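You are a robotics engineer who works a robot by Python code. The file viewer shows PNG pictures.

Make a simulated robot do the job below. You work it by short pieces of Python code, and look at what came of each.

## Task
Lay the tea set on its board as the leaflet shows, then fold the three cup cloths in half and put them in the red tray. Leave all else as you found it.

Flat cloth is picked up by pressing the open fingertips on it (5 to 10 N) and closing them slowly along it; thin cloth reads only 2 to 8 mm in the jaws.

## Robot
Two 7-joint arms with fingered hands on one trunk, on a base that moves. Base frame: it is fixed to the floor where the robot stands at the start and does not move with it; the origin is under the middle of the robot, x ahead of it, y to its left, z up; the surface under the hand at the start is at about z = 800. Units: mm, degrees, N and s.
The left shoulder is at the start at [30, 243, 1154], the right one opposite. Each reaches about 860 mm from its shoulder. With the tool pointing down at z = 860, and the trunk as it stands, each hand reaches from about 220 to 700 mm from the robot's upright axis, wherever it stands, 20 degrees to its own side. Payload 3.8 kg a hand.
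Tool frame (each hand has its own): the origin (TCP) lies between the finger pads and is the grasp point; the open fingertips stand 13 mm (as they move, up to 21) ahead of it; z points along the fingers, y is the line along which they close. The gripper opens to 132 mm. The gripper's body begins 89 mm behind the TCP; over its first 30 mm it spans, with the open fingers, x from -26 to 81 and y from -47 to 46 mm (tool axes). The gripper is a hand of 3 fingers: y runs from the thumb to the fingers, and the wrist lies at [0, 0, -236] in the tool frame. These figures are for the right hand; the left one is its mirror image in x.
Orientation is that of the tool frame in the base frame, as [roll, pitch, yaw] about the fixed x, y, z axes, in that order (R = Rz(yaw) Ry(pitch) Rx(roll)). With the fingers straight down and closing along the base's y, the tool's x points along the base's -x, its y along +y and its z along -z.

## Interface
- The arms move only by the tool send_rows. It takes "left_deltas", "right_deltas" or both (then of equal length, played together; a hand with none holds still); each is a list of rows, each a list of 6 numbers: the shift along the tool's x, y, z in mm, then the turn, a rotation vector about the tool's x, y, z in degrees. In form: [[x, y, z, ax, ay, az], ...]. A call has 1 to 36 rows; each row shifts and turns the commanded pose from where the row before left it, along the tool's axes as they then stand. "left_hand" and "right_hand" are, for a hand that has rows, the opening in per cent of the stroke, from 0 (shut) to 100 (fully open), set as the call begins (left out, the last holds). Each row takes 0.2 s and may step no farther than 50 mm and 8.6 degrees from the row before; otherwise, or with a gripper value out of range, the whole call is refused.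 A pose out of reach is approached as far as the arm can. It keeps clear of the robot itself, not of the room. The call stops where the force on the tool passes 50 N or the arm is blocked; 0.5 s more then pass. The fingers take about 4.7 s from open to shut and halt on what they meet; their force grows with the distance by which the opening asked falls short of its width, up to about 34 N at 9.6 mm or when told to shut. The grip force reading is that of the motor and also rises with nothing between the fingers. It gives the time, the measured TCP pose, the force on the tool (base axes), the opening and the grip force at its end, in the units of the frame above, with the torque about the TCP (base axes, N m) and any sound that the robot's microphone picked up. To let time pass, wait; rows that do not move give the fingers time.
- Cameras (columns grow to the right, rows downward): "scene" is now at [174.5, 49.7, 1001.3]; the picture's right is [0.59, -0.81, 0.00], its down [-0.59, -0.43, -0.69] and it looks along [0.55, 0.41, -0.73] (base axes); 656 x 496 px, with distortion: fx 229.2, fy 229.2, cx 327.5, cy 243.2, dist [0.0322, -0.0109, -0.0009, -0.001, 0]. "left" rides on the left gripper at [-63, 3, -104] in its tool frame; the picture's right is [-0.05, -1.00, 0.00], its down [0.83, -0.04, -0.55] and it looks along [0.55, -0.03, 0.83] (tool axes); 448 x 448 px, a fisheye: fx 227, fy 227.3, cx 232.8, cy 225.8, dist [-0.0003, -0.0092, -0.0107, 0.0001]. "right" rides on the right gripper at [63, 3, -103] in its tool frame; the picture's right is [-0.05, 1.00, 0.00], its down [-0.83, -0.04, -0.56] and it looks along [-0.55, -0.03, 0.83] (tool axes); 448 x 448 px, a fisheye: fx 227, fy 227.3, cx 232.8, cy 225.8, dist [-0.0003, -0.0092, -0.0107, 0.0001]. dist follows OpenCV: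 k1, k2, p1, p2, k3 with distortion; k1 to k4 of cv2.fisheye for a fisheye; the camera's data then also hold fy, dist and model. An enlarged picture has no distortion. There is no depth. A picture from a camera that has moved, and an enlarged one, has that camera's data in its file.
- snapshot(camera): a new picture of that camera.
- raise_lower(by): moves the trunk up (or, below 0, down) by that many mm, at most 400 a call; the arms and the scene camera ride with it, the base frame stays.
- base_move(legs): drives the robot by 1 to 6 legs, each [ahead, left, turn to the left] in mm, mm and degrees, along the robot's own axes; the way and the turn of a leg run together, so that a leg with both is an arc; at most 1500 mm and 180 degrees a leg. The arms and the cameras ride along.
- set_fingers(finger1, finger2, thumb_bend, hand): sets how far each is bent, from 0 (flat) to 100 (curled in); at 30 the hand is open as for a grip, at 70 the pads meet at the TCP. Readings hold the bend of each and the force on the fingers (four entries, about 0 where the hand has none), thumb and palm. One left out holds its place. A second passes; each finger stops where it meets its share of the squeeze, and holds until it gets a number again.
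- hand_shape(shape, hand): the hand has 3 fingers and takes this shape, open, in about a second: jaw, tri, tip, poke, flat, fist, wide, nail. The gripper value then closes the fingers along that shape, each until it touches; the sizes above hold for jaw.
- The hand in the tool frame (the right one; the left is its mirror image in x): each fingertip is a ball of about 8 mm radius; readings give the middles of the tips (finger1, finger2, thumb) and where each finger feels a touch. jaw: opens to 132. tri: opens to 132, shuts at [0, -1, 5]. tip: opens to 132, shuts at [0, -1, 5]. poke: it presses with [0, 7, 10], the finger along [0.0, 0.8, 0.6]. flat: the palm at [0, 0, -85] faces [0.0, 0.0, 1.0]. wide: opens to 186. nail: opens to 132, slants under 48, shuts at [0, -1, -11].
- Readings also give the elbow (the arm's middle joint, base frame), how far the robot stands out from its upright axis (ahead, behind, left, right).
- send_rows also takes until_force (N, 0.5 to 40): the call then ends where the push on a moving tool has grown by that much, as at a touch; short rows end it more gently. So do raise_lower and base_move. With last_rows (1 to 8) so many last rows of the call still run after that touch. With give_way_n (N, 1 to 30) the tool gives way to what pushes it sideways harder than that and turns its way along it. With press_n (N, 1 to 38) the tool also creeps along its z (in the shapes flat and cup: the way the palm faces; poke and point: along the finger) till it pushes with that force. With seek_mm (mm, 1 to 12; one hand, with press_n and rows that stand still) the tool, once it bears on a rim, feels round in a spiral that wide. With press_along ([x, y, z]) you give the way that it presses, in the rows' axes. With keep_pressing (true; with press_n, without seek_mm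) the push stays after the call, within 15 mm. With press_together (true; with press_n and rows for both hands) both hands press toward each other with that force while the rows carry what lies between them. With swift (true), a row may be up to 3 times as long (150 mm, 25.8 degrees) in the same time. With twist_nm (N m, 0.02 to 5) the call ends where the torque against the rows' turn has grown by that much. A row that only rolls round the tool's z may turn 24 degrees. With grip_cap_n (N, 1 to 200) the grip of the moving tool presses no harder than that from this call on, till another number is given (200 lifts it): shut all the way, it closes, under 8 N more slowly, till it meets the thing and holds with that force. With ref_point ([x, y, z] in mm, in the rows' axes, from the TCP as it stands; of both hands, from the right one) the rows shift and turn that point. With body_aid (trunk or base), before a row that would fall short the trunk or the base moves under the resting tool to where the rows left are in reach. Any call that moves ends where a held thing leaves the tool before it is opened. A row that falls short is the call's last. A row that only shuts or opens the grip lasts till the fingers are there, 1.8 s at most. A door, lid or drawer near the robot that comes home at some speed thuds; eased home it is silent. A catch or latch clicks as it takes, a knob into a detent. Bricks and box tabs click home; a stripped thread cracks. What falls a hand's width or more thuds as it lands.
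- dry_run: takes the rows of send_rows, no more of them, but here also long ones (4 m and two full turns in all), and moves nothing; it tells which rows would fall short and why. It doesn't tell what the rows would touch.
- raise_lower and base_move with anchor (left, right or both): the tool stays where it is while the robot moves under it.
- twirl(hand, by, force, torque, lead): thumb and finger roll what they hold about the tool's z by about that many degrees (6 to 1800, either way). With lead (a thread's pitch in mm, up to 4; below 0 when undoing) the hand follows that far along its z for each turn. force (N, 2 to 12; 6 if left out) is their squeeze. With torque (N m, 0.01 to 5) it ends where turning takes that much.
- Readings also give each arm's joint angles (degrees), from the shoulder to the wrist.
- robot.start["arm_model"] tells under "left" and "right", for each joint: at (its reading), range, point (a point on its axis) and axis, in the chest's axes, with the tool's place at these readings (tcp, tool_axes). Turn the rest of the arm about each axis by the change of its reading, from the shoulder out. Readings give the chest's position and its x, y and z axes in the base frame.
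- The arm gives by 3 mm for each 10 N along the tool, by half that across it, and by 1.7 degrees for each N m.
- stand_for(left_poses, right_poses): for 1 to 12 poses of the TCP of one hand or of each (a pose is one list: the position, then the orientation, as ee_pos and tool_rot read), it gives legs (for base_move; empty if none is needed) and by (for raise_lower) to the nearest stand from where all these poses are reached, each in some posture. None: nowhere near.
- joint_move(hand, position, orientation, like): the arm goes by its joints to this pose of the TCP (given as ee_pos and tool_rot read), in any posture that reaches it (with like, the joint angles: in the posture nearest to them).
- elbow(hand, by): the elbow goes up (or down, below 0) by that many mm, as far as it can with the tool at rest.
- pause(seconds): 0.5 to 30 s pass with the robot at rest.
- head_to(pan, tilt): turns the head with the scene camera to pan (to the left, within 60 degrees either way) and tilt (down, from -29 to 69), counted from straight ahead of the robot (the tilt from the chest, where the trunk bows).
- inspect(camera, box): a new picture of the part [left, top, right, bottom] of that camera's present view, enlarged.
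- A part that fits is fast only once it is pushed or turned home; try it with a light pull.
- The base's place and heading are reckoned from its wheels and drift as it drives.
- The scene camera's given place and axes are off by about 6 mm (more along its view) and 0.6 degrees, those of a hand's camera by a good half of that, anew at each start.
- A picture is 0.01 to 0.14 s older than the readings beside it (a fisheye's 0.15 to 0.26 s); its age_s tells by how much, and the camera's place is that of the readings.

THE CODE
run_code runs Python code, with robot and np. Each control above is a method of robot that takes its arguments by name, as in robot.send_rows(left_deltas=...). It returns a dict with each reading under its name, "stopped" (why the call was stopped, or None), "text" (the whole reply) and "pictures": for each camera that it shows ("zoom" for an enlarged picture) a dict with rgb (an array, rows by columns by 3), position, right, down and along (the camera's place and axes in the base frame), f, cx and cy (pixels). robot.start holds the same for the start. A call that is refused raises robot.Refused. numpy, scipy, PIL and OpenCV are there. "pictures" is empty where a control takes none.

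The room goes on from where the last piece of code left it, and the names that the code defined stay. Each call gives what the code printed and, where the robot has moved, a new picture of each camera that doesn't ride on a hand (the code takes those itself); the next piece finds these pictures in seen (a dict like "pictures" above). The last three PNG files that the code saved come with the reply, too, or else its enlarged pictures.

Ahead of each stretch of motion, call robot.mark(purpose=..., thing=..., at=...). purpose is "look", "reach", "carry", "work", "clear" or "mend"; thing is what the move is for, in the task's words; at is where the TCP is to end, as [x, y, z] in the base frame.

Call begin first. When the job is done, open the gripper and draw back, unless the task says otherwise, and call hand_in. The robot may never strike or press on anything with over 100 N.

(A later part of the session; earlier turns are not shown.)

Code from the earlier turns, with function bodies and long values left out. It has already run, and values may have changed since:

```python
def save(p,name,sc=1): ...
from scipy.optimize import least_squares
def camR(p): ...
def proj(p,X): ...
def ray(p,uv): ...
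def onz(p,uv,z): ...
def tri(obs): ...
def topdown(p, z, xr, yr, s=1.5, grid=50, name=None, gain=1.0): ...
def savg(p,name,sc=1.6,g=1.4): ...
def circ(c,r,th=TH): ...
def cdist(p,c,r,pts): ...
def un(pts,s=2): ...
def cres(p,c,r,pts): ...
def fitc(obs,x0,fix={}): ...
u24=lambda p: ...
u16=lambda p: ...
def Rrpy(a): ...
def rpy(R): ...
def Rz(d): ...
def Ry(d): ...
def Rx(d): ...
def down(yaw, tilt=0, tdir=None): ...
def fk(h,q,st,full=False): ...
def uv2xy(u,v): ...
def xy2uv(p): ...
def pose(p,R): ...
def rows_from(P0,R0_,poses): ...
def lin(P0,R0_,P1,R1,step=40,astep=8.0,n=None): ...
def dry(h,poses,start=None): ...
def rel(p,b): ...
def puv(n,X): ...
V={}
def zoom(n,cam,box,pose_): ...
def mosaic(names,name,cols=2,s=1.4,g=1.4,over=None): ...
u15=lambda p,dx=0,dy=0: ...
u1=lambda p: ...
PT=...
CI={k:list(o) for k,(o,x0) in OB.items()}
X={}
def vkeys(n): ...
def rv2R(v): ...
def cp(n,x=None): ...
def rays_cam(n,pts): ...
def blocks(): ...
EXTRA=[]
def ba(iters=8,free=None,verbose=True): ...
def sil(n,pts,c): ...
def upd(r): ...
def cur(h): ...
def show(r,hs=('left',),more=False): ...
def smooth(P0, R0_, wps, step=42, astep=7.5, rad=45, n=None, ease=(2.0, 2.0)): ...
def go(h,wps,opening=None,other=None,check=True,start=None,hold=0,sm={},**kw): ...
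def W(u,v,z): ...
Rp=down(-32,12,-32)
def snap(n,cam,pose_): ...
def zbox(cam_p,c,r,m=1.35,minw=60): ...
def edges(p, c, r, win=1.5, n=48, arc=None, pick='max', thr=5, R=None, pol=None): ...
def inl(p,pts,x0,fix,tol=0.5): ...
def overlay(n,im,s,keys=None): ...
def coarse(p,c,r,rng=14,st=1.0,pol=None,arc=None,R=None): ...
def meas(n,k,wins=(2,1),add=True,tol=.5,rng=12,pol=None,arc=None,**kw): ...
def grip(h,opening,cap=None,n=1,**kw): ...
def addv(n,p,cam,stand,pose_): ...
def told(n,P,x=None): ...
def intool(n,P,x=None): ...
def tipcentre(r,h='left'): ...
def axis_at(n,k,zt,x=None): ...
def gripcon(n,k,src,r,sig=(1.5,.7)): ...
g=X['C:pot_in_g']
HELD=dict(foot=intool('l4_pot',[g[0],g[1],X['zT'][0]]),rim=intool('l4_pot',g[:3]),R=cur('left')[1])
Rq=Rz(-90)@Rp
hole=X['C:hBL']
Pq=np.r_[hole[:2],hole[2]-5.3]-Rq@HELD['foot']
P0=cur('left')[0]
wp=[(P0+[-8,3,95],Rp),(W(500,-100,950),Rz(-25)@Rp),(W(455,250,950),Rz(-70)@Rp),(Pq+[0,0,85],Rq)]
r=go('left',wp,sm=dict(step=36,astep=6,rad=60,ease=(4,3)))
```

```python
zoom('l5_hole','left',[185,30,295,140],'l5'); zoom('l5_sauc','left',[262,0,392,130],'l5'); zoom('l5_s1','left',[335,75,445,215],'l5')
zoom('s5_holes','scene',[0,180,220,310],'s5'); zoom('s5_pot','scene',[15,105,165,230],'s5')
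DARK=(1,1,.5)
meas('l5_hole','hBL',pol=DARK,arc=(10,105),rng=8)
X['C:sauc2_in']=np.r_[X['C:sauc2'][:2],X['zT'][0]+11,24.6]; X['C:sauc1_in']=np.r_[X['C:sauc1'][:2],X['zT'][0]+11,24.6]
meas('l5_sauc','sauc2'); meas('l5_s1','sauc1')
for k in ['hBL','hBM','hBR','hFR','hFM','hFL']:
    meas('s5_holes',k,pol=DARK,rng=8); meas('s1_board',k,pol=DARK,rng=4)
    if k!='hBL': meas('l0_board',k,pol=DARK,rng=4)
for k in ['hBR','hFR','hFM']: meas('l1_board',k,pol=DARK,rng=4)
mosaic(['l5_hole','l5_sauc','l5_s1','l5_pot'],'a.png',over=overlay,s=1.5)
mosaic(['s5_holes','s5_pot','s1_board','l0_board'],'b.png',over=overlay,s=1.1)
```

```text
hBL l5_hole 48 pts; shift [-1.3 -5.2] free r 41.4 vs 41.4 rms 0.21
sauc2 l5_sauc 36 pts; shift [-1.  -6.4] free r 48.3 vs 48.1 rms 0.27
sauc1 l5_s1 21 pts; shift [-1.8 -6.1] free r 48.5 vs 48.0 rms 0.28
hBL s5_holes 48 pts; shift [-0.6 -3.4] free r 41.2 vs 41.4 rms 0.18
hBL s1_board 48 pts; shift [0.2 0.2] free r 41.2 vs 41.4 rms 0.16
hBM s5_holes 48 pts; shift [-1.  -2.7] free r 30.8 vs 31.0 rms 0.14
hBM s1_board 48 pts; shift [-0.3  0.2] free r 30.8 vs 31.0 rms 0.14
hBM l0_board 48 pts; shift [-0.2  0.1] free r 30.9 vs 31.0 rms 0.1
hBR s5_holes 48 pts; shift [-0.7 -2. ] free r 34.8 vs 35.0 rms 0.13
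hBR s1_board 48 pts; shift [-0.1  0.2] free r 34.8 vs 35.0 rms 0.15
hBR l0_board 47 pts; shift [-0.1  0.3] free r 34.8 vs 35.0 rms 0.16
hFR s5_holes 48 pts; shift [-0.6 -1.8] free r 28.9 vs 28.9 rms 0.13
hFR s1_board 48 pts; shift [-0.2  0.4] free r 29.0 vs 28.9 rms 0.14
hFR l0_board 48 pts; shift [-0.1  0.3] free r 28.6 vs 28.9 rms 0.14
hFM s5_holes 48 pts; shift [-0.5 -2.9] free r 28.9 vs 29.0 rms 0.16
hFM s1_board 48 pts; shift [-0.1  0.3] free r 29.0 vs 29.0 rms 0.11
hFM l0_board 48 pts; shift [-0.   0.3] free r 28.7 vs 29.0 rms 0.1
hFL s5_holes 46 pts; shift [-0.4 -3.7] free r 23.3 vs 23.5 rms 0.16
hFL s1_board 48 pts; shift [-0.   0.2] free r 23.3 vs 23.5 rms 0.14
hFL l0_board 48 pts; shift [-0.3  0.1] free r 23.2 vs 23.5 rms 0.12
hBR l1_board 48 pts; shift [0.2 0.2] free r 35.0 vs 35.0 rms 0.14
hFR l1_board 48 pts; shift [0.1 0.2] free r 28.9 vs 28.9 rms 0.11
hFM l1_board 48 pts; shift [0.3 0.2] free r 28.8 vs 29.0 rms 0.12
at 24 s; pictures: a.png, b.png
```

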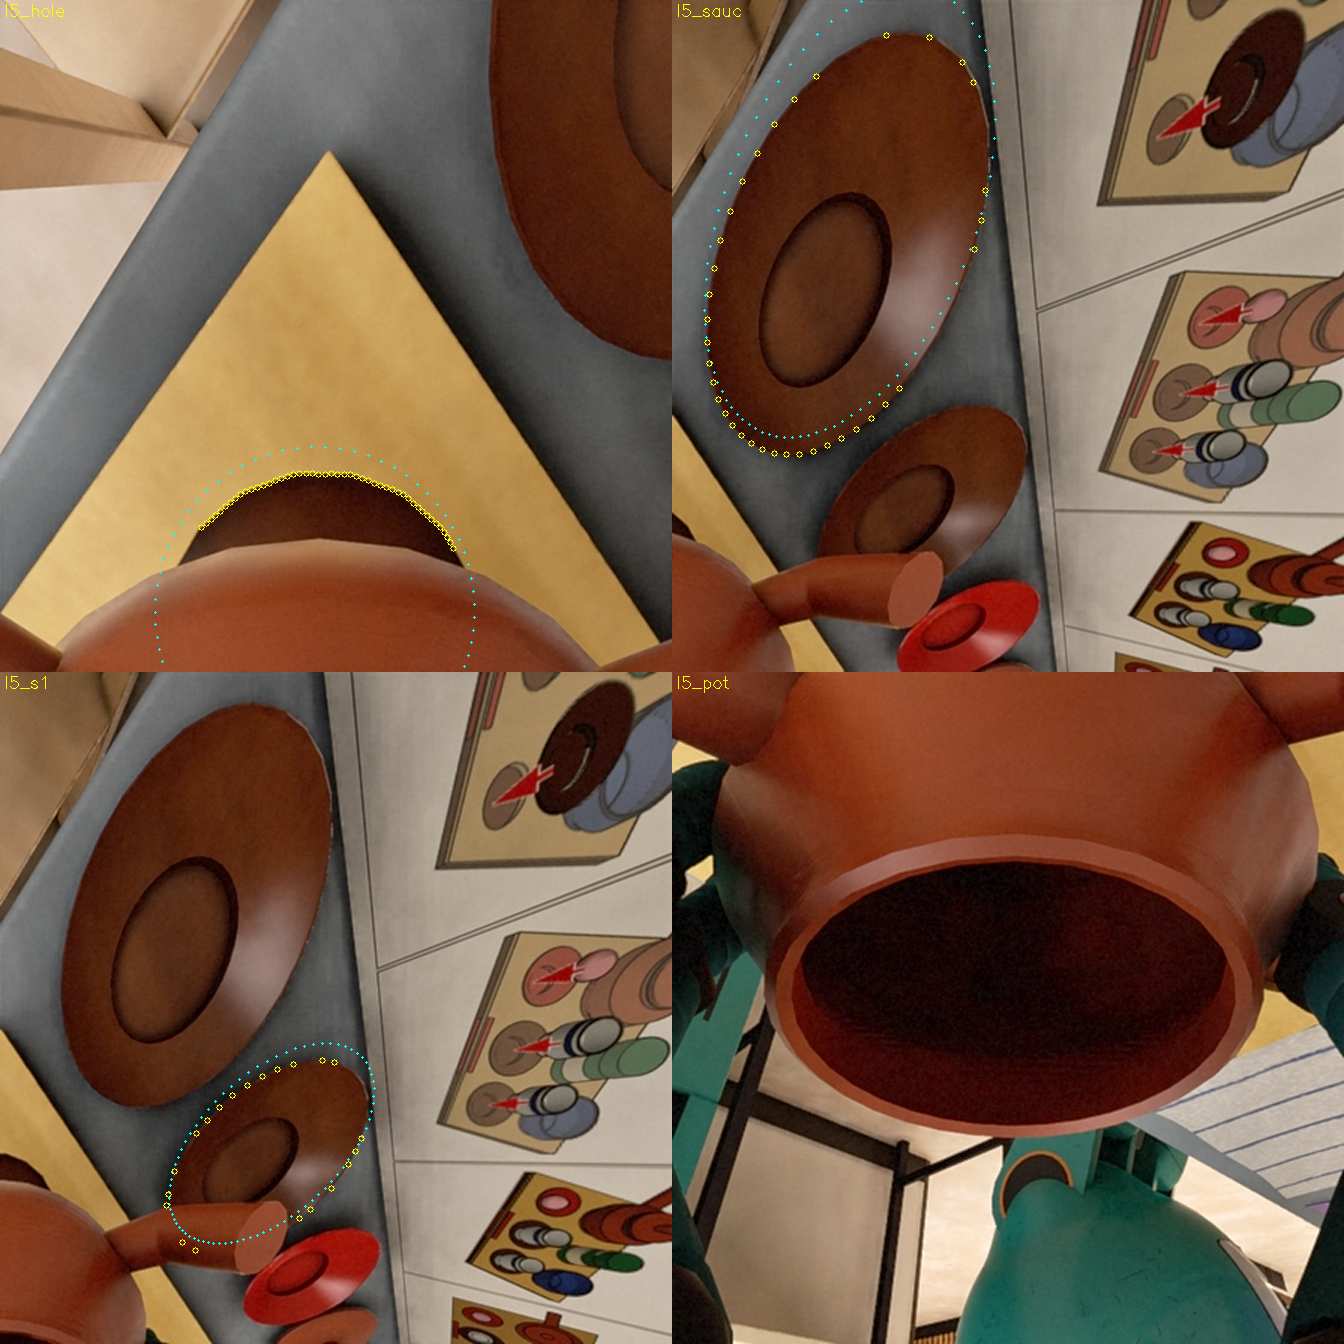

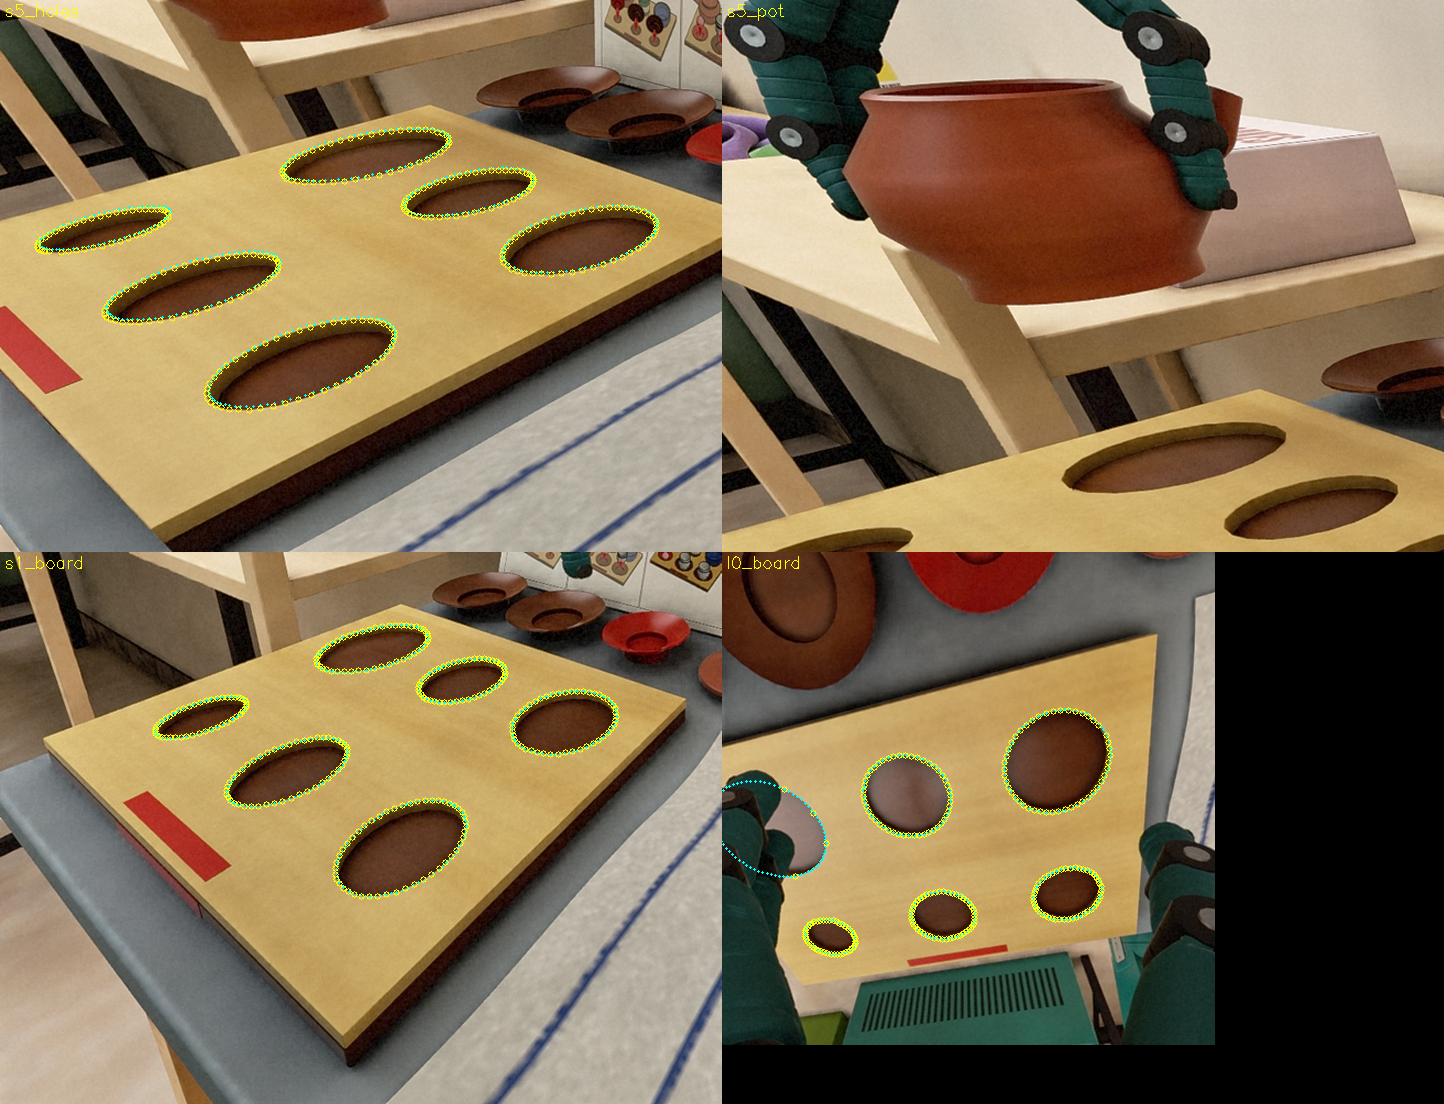

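```python
PT['bBL'].append(('l5_hole',u15([(329,151)])))
PT['sBL'].append(('s5_board',un([(513,384)],1.8))); PT['sBR'].append(('s5_board',un([(1110,602)],1.8))); PT['bBR'].append(('s5_board',un([(437,345)],1.8)))
ba(); print('M',X['M:left'],'A5',X['A:l5'],'zT',X['zT'],X['zB']); print(X['C:hBL'],told('l5_hole',X['C:hBL']))
def fit3d(obs,c0,r,R0_=np.eye(3),tsig=3.,rfree=False):
    def f(q):
        R=R0_@rv2R([q[3],q[4],0]); o=[]; rr=r+(q[5] if rfree else 0)
        for p,pts in obs:
            d=ray(p,pts)@R; e=R.T@(p['position']-q[:3]); t=-e[2]/d[:,2]; P=e+d*t[:,None]; ra=np.hypot(P[:,0],P[:,1]); nn=P[:,:2]/ra[:,None]
            o.append((ra-rr)/np.sqrt(1+((nn*d[:,:2]).sum(1)/d[:,2])**2)/.2/np.sqrt(max(1,len(pts)/12)))
        return np.concatenate(o+[q[3:5]/tsig,q[5:6]])
    s=least_squares(f,np.r_[c0[:3],0,0,0],loss='soft_l1'); return s.x[:3],R0_@rv2R([s.x[3],s.x[4],0]),s.x[3:5].round(2),round(float(np.sqrt((s.fun**2).mean())),2)
def true_from_tool(n,Pt):
    v=V[n]; T,R=v['tool']; m=X['M:'+v['cam']]; a=X['A:'+v['pose']]; b=X['B:%d'%v['stand']]; pos=v['p']['position']+v['R0']@m[:3]
    return rv2R([0,0,b[2]])@(pos+a[:3]+rv2R(a[3:])@(T+R@Pt-pos))+[b[0],b[1],0]
g=X['C:pot_in_g']; HELD=dict(foot=intool('l4_pot',[g[0],g[1],X['zT'][0]]),rim=intool('l4_pot',g[:3])); print(HELD)
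c0=true_from_tool('l5_pot',HELD['rim']); p=cp('l5_pot')
pts=edges(p,c0,g[3],win=1.5,pol=(1,.4,.1),arc=(-30,150))
pts4=[q for n,q in CI['pot_in_g'] if n=='l4_pot'][0]
o4=edges(cp('l4_pot'),g,37.7,win=1.2,arc=(240,420),pick='out'); o5=edges(p,c0,37.7,win=1.2,arc=(150,330),pick='out')
print('before',fit3d([(cp('l4_pot'),pts4)],g,g[3])[::2],g)
c1,R1_,tl,e=fit3d([(p,pts)],c0,g[3]); print('now',c1,tl,e,'expected',c0)
print('foot true (rigid)',true_from_tool('l5_pot',HELD['foot']),'foot from rim fit',c1-R1_[:,2]*(g[2]-X['zT'][0]))
ff=true_from_tool('l5_pot',HELD['foot'])
print('scene foot',fitc([(cp('s5_pot'),un(np.array([(975,301),(1030,304),(1100,298),(1160,286),(1203,271)])-[722,0],1.1))],np.r_[ff,39.5],fix={'z':ff[2],'r':X['C:pot_foot'][3]}))
print(X['C:pot_foot'])
```

```text
cost 156 last step 0.02 worst [(2.9, ('C', 'caddy_top', 's1_mid')), (1.7, ('C', 'dish', 's1_sauc')), (1.5, ('C', 'bowl_foot', 's1_mid')), (1.4, ('P', 'bBL', 'L0')), (1.3, ('C', 'sauc2', 's1_sauc')), (1.2, ('P', 'pBL', 'L1'))]
M [-2.5 -0.6 -0.4  0.1  0.3 -0.3] A5 [ 0.5  1.9 -0.4  0.1  0.   0.1] zT [798.7] [817.2]
[278.4 588.1 817.4  41.3] [277.9 585.8 817.9]
{'foot': array([-10.2,  -0.8,  41. ]), 'rim': array([  5.4,  -0.9, -31.5])}
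before (array([741.3, -62.4, 873. ]), array([0.4, 0.2])) [741.5 -62.5 872.9  33.6]
now [280.9 594.1 972. ] [-0.3  0.5] 0.65 expected [281.  593.1 972.1]
foot true (rigid) [280.5 593.4 897.9] foot from rim fit [280.3 593.8 897.8]
scene foot (array([279.8, 593. , 897.9,  39.4]), 0.18)
[740.7 -63.7 798.6  39.4]
at 24 s; pictures: none, as the robot has not moved
```

```python
P0,Rc=cur('left'); d=np.array([278.4-280.3,588.1-593.7,0])
r=go('left',[(P0+d+[0,0,-40],Rq),(P0+d+[0,0,-75],Rq)],sm=dict(step=22,ease=(1.5,3)))
zoom('l6_hole','left',[130,0,330,130],'l6'); zoom('l6_sauc','left',[290,0,448,160],'l6'); snap('L6','left','l6')
zoom('s6_pot','scene',[50,150,180,245],'s5')
savg(V['s6_pot']['p'],'a.png',1.8); savg(V['L6']['p'],'b.png',2)
```

```text
t 25.2 stopped None  ["left joints allow a turn about the tool's z of: [90.0, -260.0]"]
  left [276.9, 585.6, 865.8] [179.9, -11.8, -122.0] F [0.2, 0.0, -2.5] T [-0.04, 0.04, 0.0] open 95.4 grip 23.9
    q [41.0, 115.8, -87.3, 72.3, -34.7, 63.0, -84.6] ff [11.7, 11.3, 0.0, 0.0, 23.0, 0.0] tips [[-12.4, 56.0, 6.1], [11.5, 54.3, 5.2], [-0.4, -58.0, 5.1]] elb [164.0, 421.0, 1265.1]
    err [0.  0.7 0.2] 6 rows
at 25 s; pictures: scene, a.png, b.png
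```

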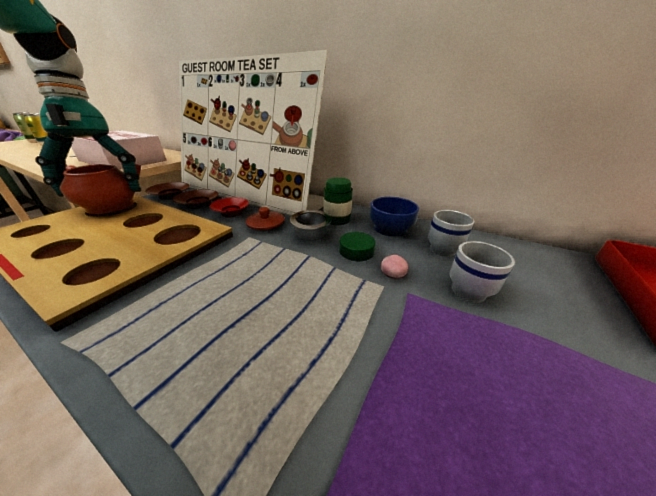

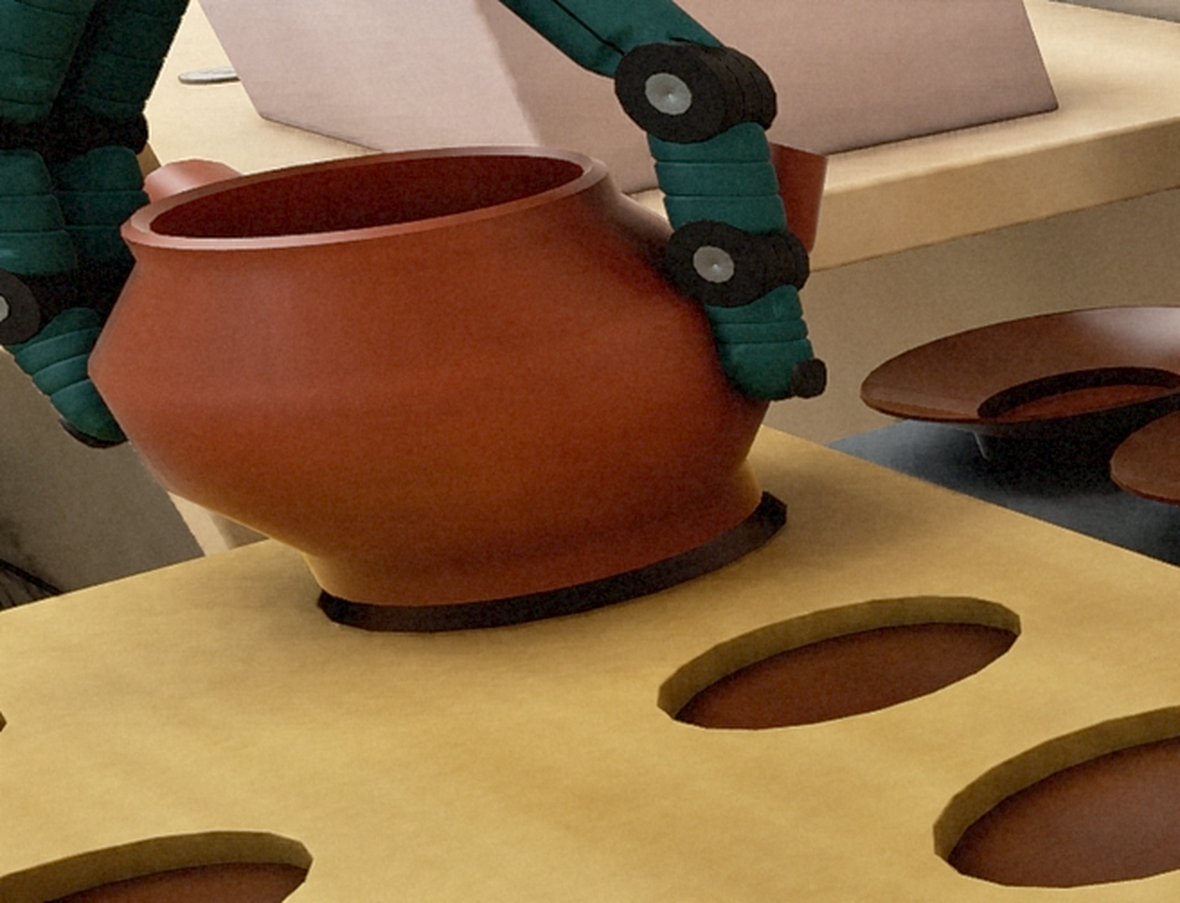

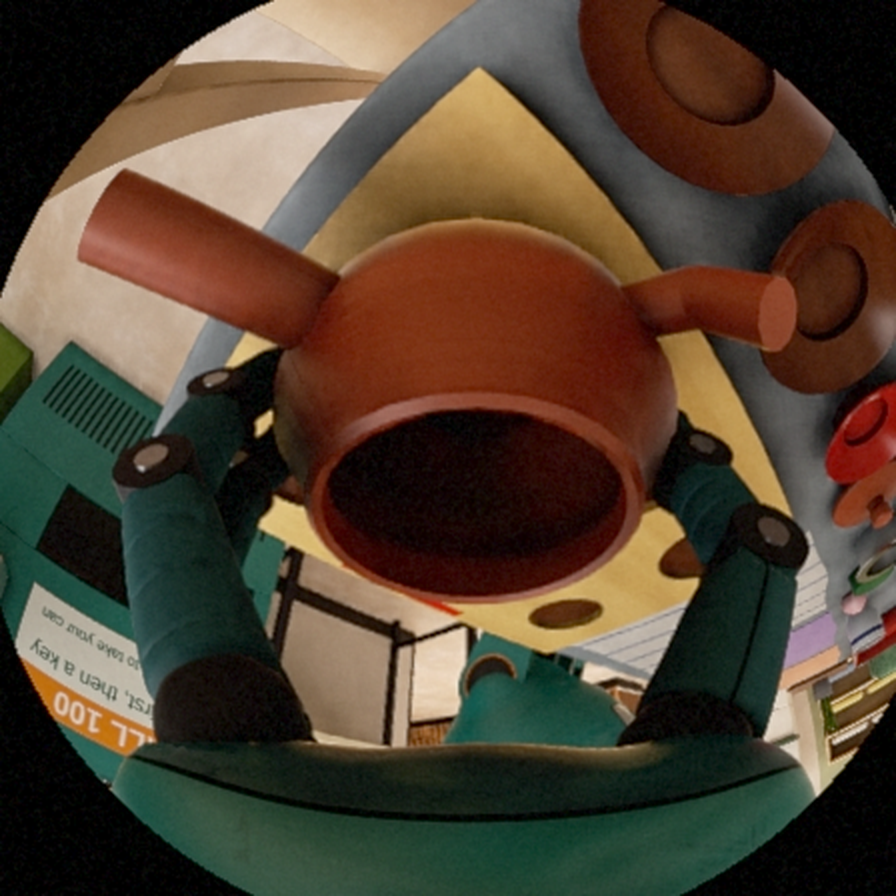

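```python
X['A:l6']=X['A:l5'].copy()
PT['bBL'].append(('L6',un([(480,67)]))); PT['bFR'].append(('L6',un([(556,652)])))
meas('l6_sauc','sauc2',rng=4); meas('L6','hFR',pol=DARK,rng=5)
ba(free=lambda k:k=='A:l6'); print(X['A:l6'])
ff=true_from_tool('L6',HELD['foot']+[-.5,0,0]); print(ff,X['C:hBL'])
print('scene foot',fitc([(cp('s6_pot'),un([(335,596),(420,606),(520,599),(620,574),(700,545),(758,505)],1.8))],np.r_[ff,39.4],fix={'z':ff[2],'r':39.4}))
```

```text
sauc2 l6_sauc 21 pts; shift [-0.3  0.6] free r 47.8 vs 47.8 rms 0.26
hFR L6 46 pts; shift [1.1 8.6] free r 27.1 vs 28.8 rms 0.21
cost 14 last step 0.01 worst [(3.6, ('P', 'bFR', 'L6')), (0.8, ('prior', 'A:l6')), (0.3, ('C', 'hFR', 'L6')), (0.2, ('C', 'sauc2', 'l6_sauc')), (0.1, ('P', 'bBL', 'L6'))]
[ 0.7  2.6  1.  -0.2  0.2  0.1]
[279.2 589.  824.8] [278.4 588.1 817.4  41.3]
scene foot (array([278. , 581.4, 824.8,  39.4]), 0.63)
at 25 s; pictures: none, as the robot has not moved
```

```python
def lower(h,dxy,dz,force=3.0,R=None,step=3.0,**kw):
    P,Rc=cur(h); R=Rc if R is None else R
    n=int(np.ceil(dz/step)); ps=[]
    for i in range(1,n+1):
        f=min(1,i/1.); ps.append((P+np.r_[np.array(dxy)*f,-dz*i/n],R))
    r=upd(robot.send_rows(**{h+'_deltas':rows_from(P,Rc,ps)},until_force=force,**kw)); show(r,(h,)); print('    went',(cur(h)[0]-P).round(1)); return r
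r=lower('left',[-.3,-.5],16,force=4,step=2.7)
savg(zoom('s7_pot','scene',[50,150,180,245],'s5'),'a.png',1.8)
```

```text
t 27.1 stopped stopped in row 6 (left hand): the force on the tool changed by as much as was asked; the commanded pose now lies on the row's line, as far along as the tool got  ["left joints allow a turn about the tool's z of: [80.0, -260.0]", "stopped in row 6 (left hand): the force on the tool changed by as much as was asked; the commanded pose now lies on the row's line, as far along as the tool got"]
  left [277.4, 584.8, 854.0] [179.9, -11.8, -122.0] F [0.1, 0.1, -2.0] T [-0.02, 0.01, 0.0] open 95.4 grip 23.6
    q [40.4, 114.5, -87.7, 72.0, -34.4, 61.8, -84.8] ff [11.8, 11.5, 0.0, 0.0, 23.5, 0.0] tips [[-12.4, 56.0, 6.1], [11.5, 54.3, 5.2], [-0.4, -58.0, 5.1]] elb [168.0, 423.0, 1257.9]
    went [  0.5  -0.8 -11.8]
at 27 s; pictures: scene, a.png
```

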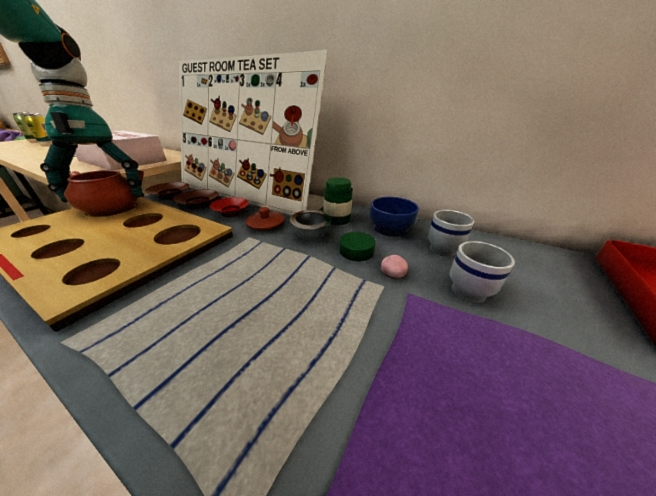

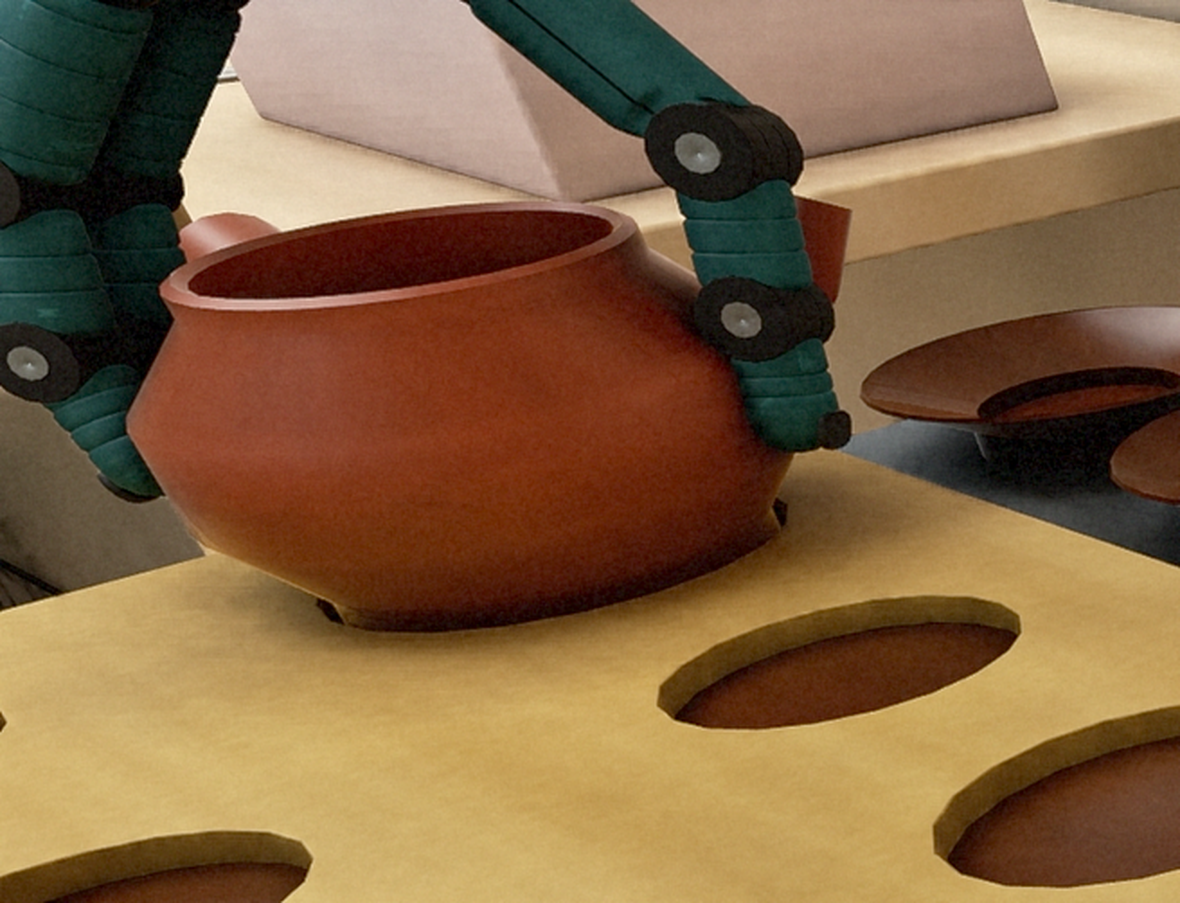

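```python
def go(h,wps,opening=None,other=None,check=True,start=None,hold=0,pre=0,sm={},**kw):
    P,R=start or cur(h); ps=smooth(P,R,wps,**sm); ps=[(P,R)]*pre+ps+[ps[-1]]*hold
    args={h+'_deltas':rows_from(P,R,ps)}
    if other:
        o='right' if h=='left' else 'left'; Po,Ro=cur(o); sm2=dict(sm); sm2['n']=min(len(ps)-pre,other.get('n',len(ps)))
        po=[(Po,Ro)]*pre+smooth(Po,Ro,other['wps'],**sm2); po+=[po[-1]]*(len(ps)-len(po)); args[o+'_deltas']=rows_from(Po,Ro,po)
    for k in args:
        for i in range(pre): args[k][i]=[0.]*6
    assert len(ps)<=36,len(ps)
    if check:
        t=robot.dry_run(**args)['text']
        if not t.startswith('every row'): print('NOT MOVED:',t); return None
        if check=='only': print(len(ps),'rows',t); return None
    if opening is not None: args[h+'_hand']=float(np.clip(opening/1.32,0,100))
    if other and other.get('opening') is not None: args[o+'_hand']=float(np.clip(other['opening']/1.32,0,100))
    r=upd(robot.send_rows(**args,**kw)); show(r,(h,) if not other else ('left','right')); print('    err',(np.array(r[h+'_ee_pos'])-ps[-1][0]).round(1),len(ps),'rows'); return r
def mark(pu,th,at): robot.mark(purpose=pu,thing=th,at=[round(float(x),1) for x in at])
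CI['hFR']=[o for o in CI['hFR'] if o[0]!='L6']; PT['bFR']=[o for o in PT['bFR'] if o[0]!='L6']
P0,Rc=cur('left')
mark('clear','teapot',P0)
r=grip('left',116)
bowl=X['C:bowl_rim']; Rb=down(-58); print(bowl)
mark('reach','blue bowl',[bowl[0],bowl[1],840])
r=go('left',[(P0-Rc[:,2]*85,Rc),(W(520,90,965),down(-80,3,-100)),(np.r_[bowl[:2],932],Rb)],sm=dict(rad=50,ease=(3,2.5)))
savg(snap('L7','left','l7'),'a.png',2)
```

```text
t 28.4 stopped None  ["left joints allow a turn about the tool's z of: [80.0, -260.0]"]
  left [276.6, 584.2, 853.9] [179.8, -11.7, -122.0] F [-0.1, 0.0, -0.1] T [0.0, 0.0, 0.01] open 115.9 grip 0.1
    q [40.4, 114.7, -87.7, 72.3, -34.3, 61.5, -84.8] ff [0.1, 0.1, 0.0, 0.0, 0.1, 0.0] tips [[-12.4, 65.4, 7.1], [11.0, 65.5, 4.4], [0.1, -67.7, 3.9]] elb [166.6, 422.1, 1259.0]
[664.2 158.9 848.7  45. ]
t 32.9 stopped None  ["left joints allow a turn about the tool's z of: [240.0, -110.0]"]
  left [663.3, 158.7, 935.3] [179.6, -0.2, -58.0] F [0.3, -0.2, -0.3] T [0.04, 0.05, 0.0] open 116.3 grip 0.1
    q [75.7, 56.9, -43.6, 81.4, -102.1, 102.5, 68.0] ff [0.0, 0.0, 0.0, 0.0, 0.1, 0.1] tips [[-12.4, 65.4, 7.1], [11.0, 65.5, 4.4], [0.1, -67.7, 3.9]] elb [410.9, 307.9, 1113.0]
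    err [-0.9 -0.2  3.3] 20 rows
at 33 s; pictures: scene, a.png
```

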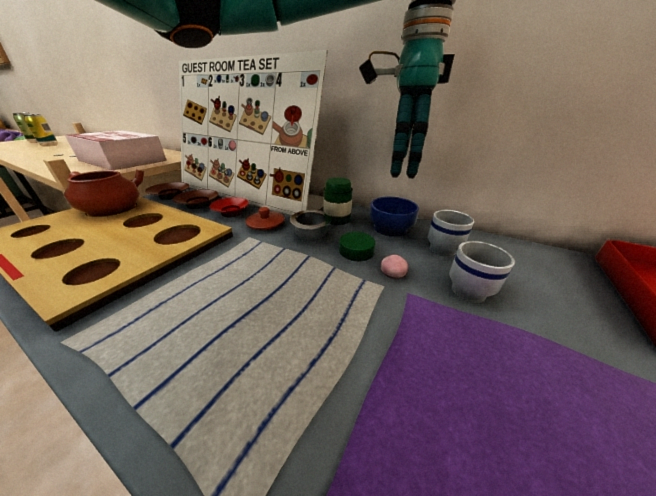

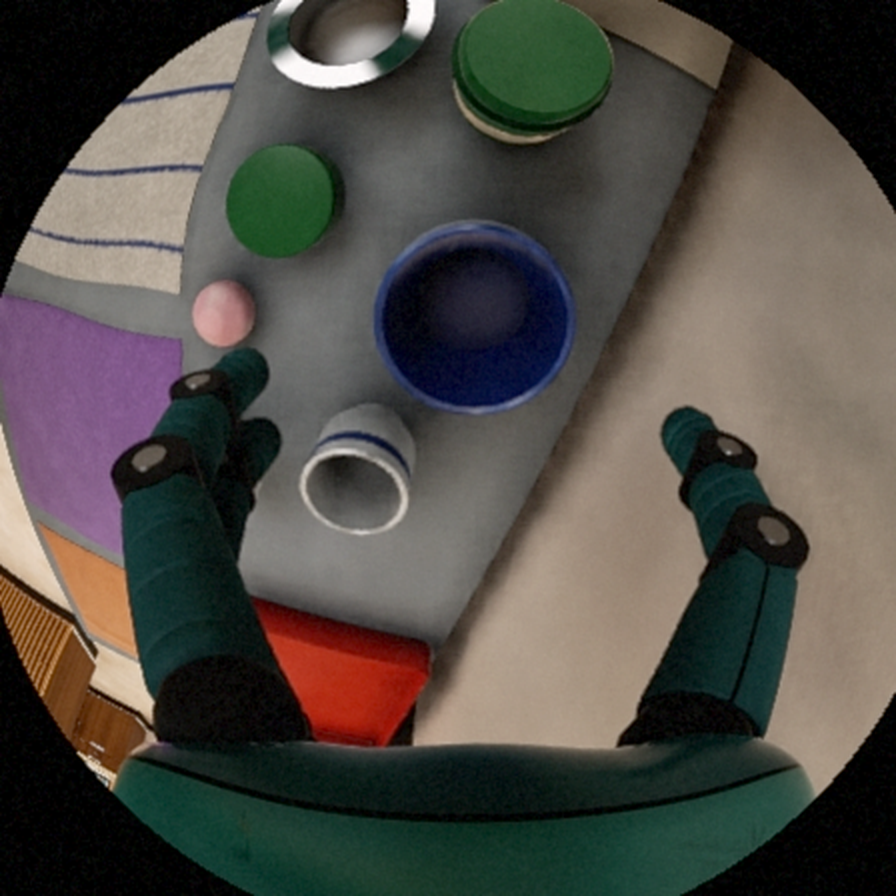

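```python
zoom('l7_bowl','left',[170,90,305,225],'l7'); zoom('l7_clid','left',[85,55,205,185],'l7'); zoom('l7_caddy','left',[205,0,330,85],'l7'); zoom('l7_cup','left',[135,190,225,280],'l7')
meas('l7_bowl','bowl_rim',pol=(1,.8,-.2),rng=8); meas('l7_clid','clid_top',pol=(1,.3,1),rng=8); meas('l7_cup','cupA_rim',pol=(-1,-1,-1),rng=8)
PT['sBR'].append(('L7',un([(181,294)]))); PT['pBL'].append(('L7',un([(181,340)]))); PT['sweet'].append(('L7',un([(224,313)])))
ba(); print('M',X['M:left'],'A',X['A:l7'],'zT',X['zT'],X['C:bowl_rim'],told('l7_bowl',X['C:bowl_rim']))
mosaic(['l7_bowl','l7_clid','l7_caddy','l7_cup'],'a.png',over=lambda n,im,s:overlay(n,im,s,['bowl_rim','clid_top','cupA_rim','caddy_top']),s=1.3)
savg(zoom('s8_hand','scene',[290,20,480,200],'s5'),'b.png',1.8)
```

```text
bowl_rim l7_bowl 39 pts; shift [-0.8  3.6] free r 44.9 vs 45.0 rms 0.13
clid_top l7_clid 48 pts; shift [-1.1  3.9] free r 29.8 vs 29.7 rms 0.19
cupA_rim l7_cup 48 pts; shift [-0.1  4.4] free r 28.7 vs 29.1 rms 0.15
cost 167 last step 0.02 worst [(2.9, ('C', 'caddy_top', 's1_mid')), (1.7, ('C', 'dish', 's1_sauc')), (1.5, ('C', 'bowl_foot', 's1_mid')), (1.4, ('P', 'bBL', 'L0')), (1.3, ('P', 'pBL', 'L1')), (1.3, ('C', 'sauc2', 's1_sauc'))]
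M [-2.6 -0.5 -0.4  0.   0.3 -0.3] A [-0.3 -2.2 -0.4 -0.3 -0.1  0. ] zT [798.9] [663.7 159.  849.   44.9] [663.6 162.1 849.2]
at 33 s; pictures: a.png, b.png
```

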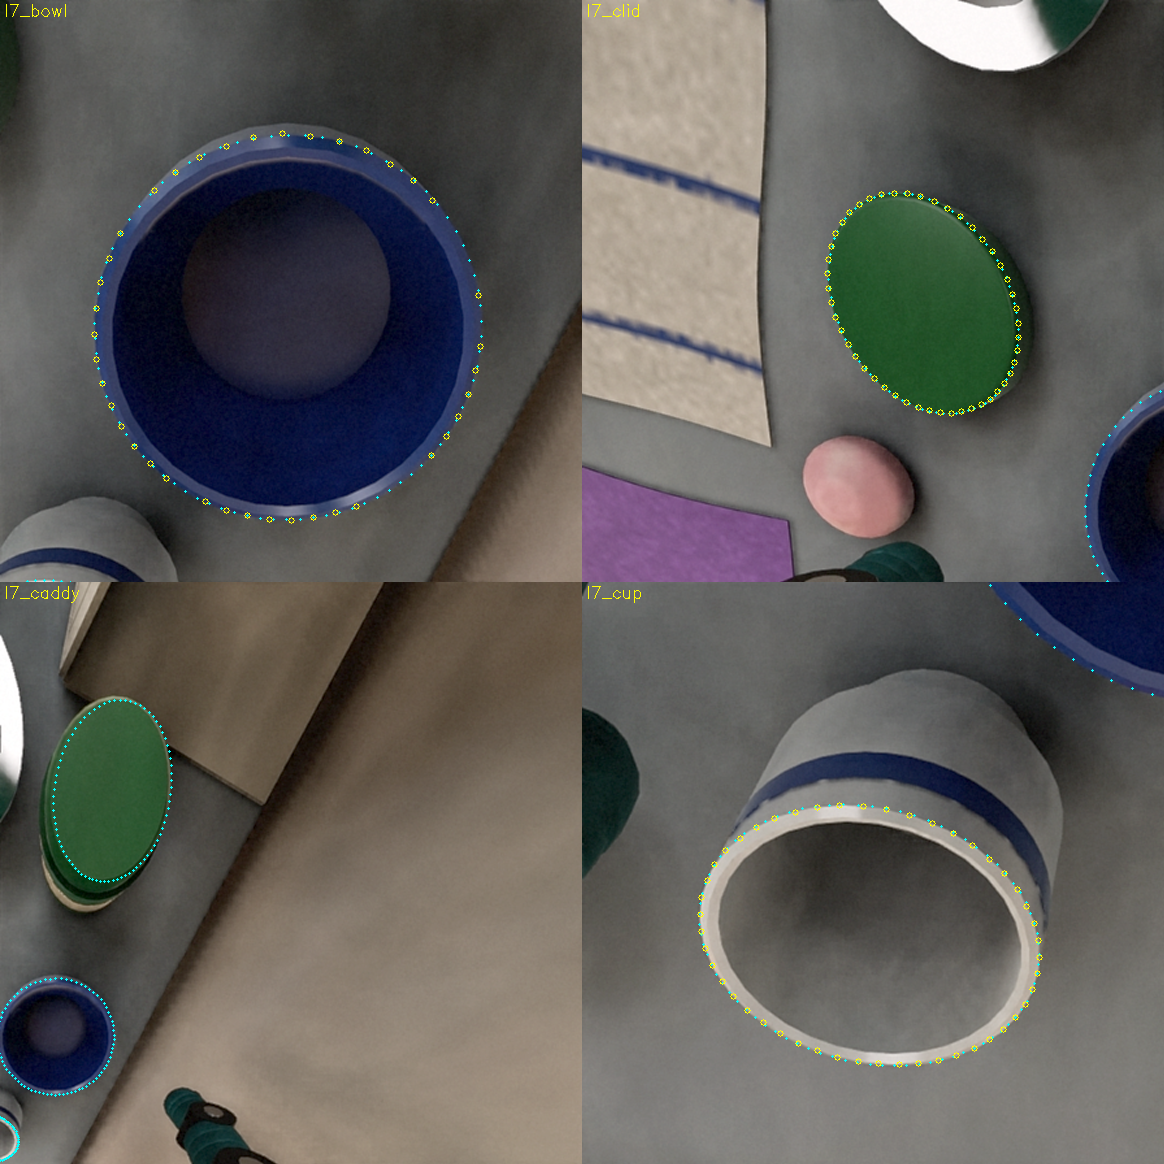

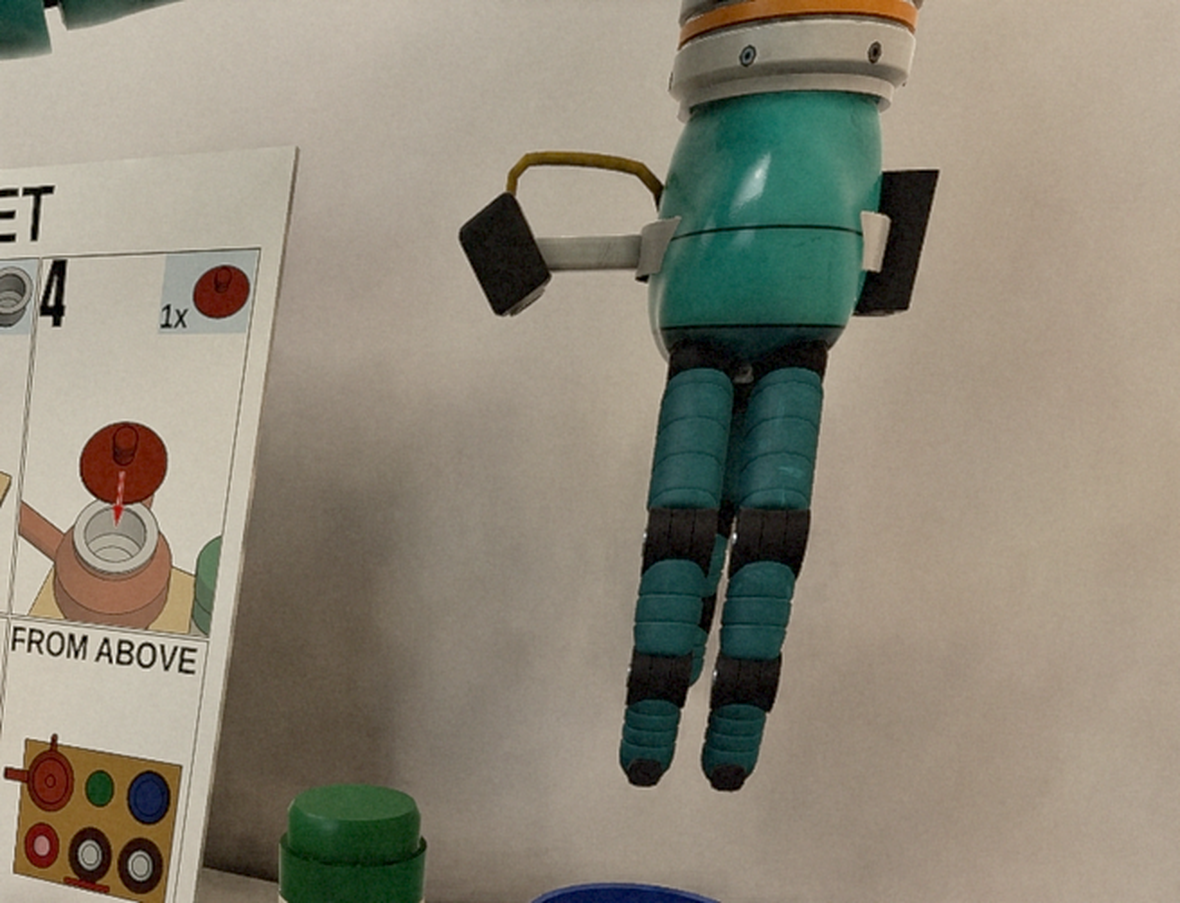

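```python
def grasp_point(n,k,h,R,xoff=0.):
    c=X['C:'+k]; return told(n,[c[0],c[1],X['zT'][0]+h])-R@np.array([xoff,-0.9,5.3])
Pg=grasp_point('l7_bowl','bowl_rim',36,Rb,-0.5); print(Pg)
r=go('left',[(Pg,Rb)],opening=104,sm=dict(step=25,ease=(1.5,3)))
if r and not r['stopped']:
    r=grip('left',0,cap=16)
    zoom('l8_bowl','left',[125,120,345,340],'l8'); snap('L8','left','l8')
    X['A:l8']=X['A:l7'].copy(); X['C:bowl_g']=X['C:bowl_rim'].copy()
    meas('l8_bowl','bowl_g',rng=5,pick='out')
    mosaic(['L8','l8_bowl'],'a.png',over=overlay,s=1.5); print(r['left_touch'])
```

```text
[663.1 161.2 840.4]
t 34.7 stopped None  ["left joints allow a turn about the tool's z of: [240.0, -110.0]"]
  left [664.3, 161.5, 840.0] [-179.8, -0.1, -58.1] F [-0.1, 0.0, 0.2] T [-0.01, -0.01, 0.01] open 103.3 grip 0.0
    q [68.3, 53.8, -47.2, 79.0, -107.8, 92.6, 66.1] ff [0.1, 0.0, 0.0, 0.1, 0.0, 0.0] tips [[-12.7, 59.2, 5.8], [11.8, 60.3, 4.9], [0.8, -60.5, 3.8]] elb [401.1, 305.1, 1071.0]
    err [ 1.2  0.3 -0.4] 7 rows
t 36.7 stopped None  ["left joints allow a turn about the tool's z of: [240.0, -110.0]"]
  left [664.2, 161.5, 840.5] [-179.7, -0.1, -58.1] F [-0.3, -0.4, 0.1] T [0.04, 0.0, 0.01] open 79.2 grip 15.8
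    q [68.3, 53.8, -47.1, 79.1, -107.8, 92.6, 66.2] ff [7.1, 7.5, 0.0, 0.0, 14.1, 0.0] tips [[-11.8, 47.4, 4.5], [12.2, 46.8, 4.9], [-0.5, -51.1, 3.8]] elb [401.0, 305.9, 1071.0]
bowl_g l8_bowl 40 pts; shift [0.5 0.2] free r 44.9 vs 44.9 rms 0.15
[[-9.0, 42.2, 5.3], [10.6, 42.2, 4.1], [0.7, -44.8, 4.0]]
at 37 s; pictures: scene, a.png
```

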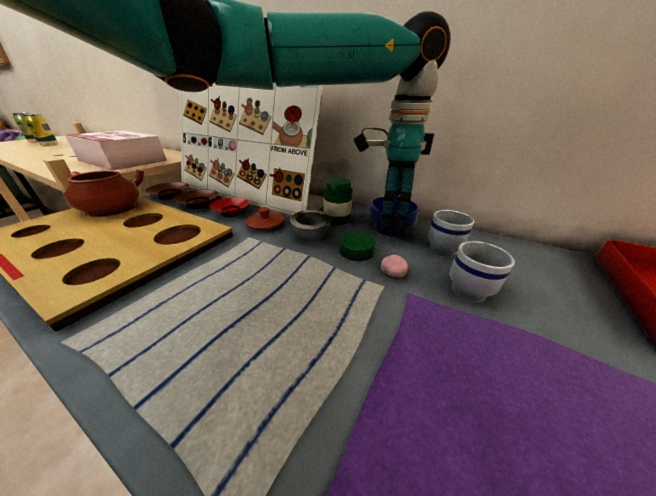

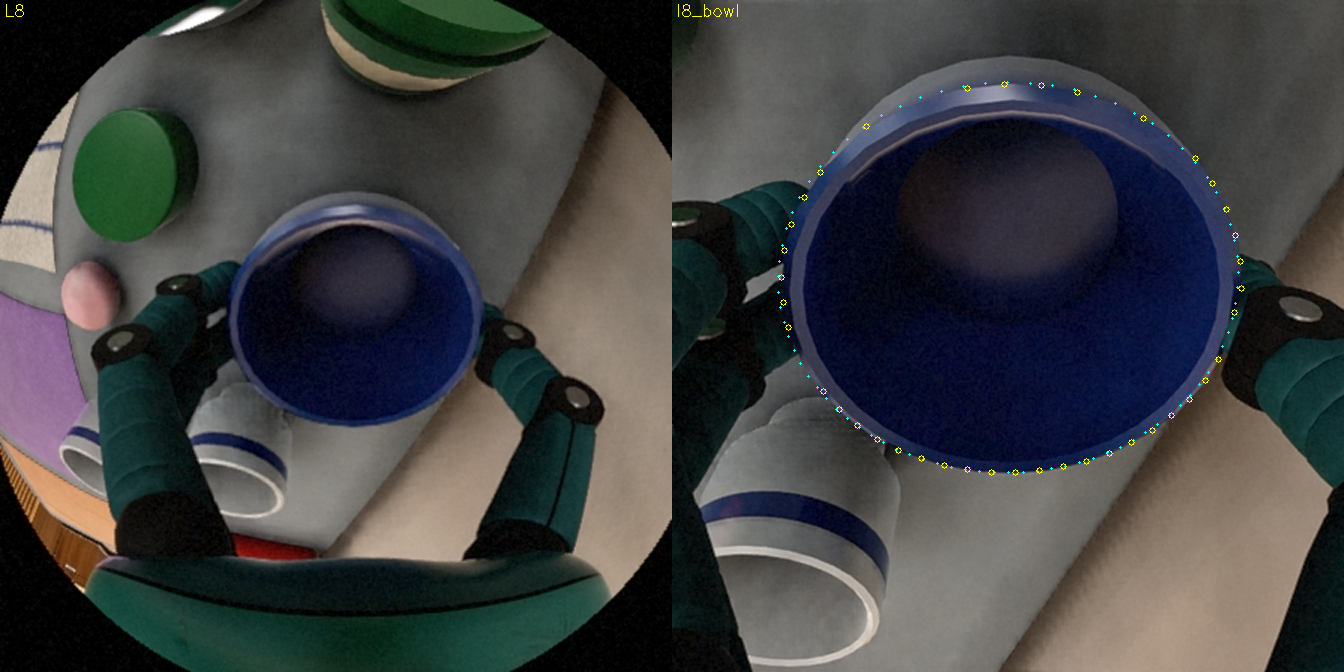

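```python
meas('L8','clid_top',pol=(1,.3,1),rng=3); PT['sBR'].append(('L8',u15([(55,272)])))
gripcon('l8_bowl','bowl_g','bowl_rim',r); ba()
def held(n,k): 
    g=X['C:'+k]; return dict(foot=intool(n,[g[0],g[1],X['zT'][0]]),rim=intool(n,g[:3]),r=g[3],h=g[2]-X['zT'][0])
HELD=held('l8_bowl','bowl_g'); print(HELD,X['M:left'])
Rq=down(-15); hole=X['C:hBR']; Pq=np.r_[hole[:2],hole[2]-5.3]-Rq@HELD['foot']; print(Pq)
P0,Rc=cur('left'); mark('carry','blue bowl',Pq)
r=go('left',[(P0+[-3,0,75],Rc),(W(520,30,925),down(-42)),(Pq+[0,0,68],Rq)],sm=dict(step=36,astep=6,rad=45,ease=(3,3)))
savg(snap('L9','left','l9'),'a.png',2)
```

```text
clid_top L8 39 pts; shift [-0.4  0.2] free r 29.8 vs 29.7 rms 0.23
tips centre [-1.  -1.3  4.2] r 49.8  camera says [-0.4  0.3  4.2]
cost 173 last step 0.02 worst [(2.9, ('C', 'caddy_top', 's1_mid')), (1.7, ('C', 'dish', 's1_sauc')), (1.5, ('C', 'bowl_foot', 's1_mid')), (1.4, ('P', 'bBL', 'L0')), (1.3, ('P', 'pBL', 'L1')), (1.3, ('C', 'sauc2', 's1_sauc'))]
{'foot': array([-0.3, -0.5, 41.6]), 'rim': array([-0.1, -0.8, -8.4]), 'r': np.float64(44.88131866202821), 'h': np.float64(50.06306528531036)} [-2.3 -0.5 -0.3 -0.   0.3 -0.4]
[343.1 381.5 853.9]
t 40.4 stopped None  ["left joints allow a turn about the tool's z of: [250.0, -110.0]"]
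  left [342.1, 381.7, 921.4] [-179.9, 0.2, -14.9] F [0.0, 0.2, -1.5] T [-0.03, -0.01, 0.0] open 78.8 grip 16.3
    q [31.0, 138.3, -58.4, 127.2, -60.0, 40.7, 75.0] ff [7.1, 7.5, 0.0, 0.0, 14.6, 0.0] tips [[-11.8, 47.4, 4.5], [12.2, 46.8, 4.9], [-0.5, -51.1, 3.8]] elb [138.1, 353.9, 1374.0]
    err [-1.   0.2 -0.5] 17 rows
at 40 s; pictures: scene, a.png
```

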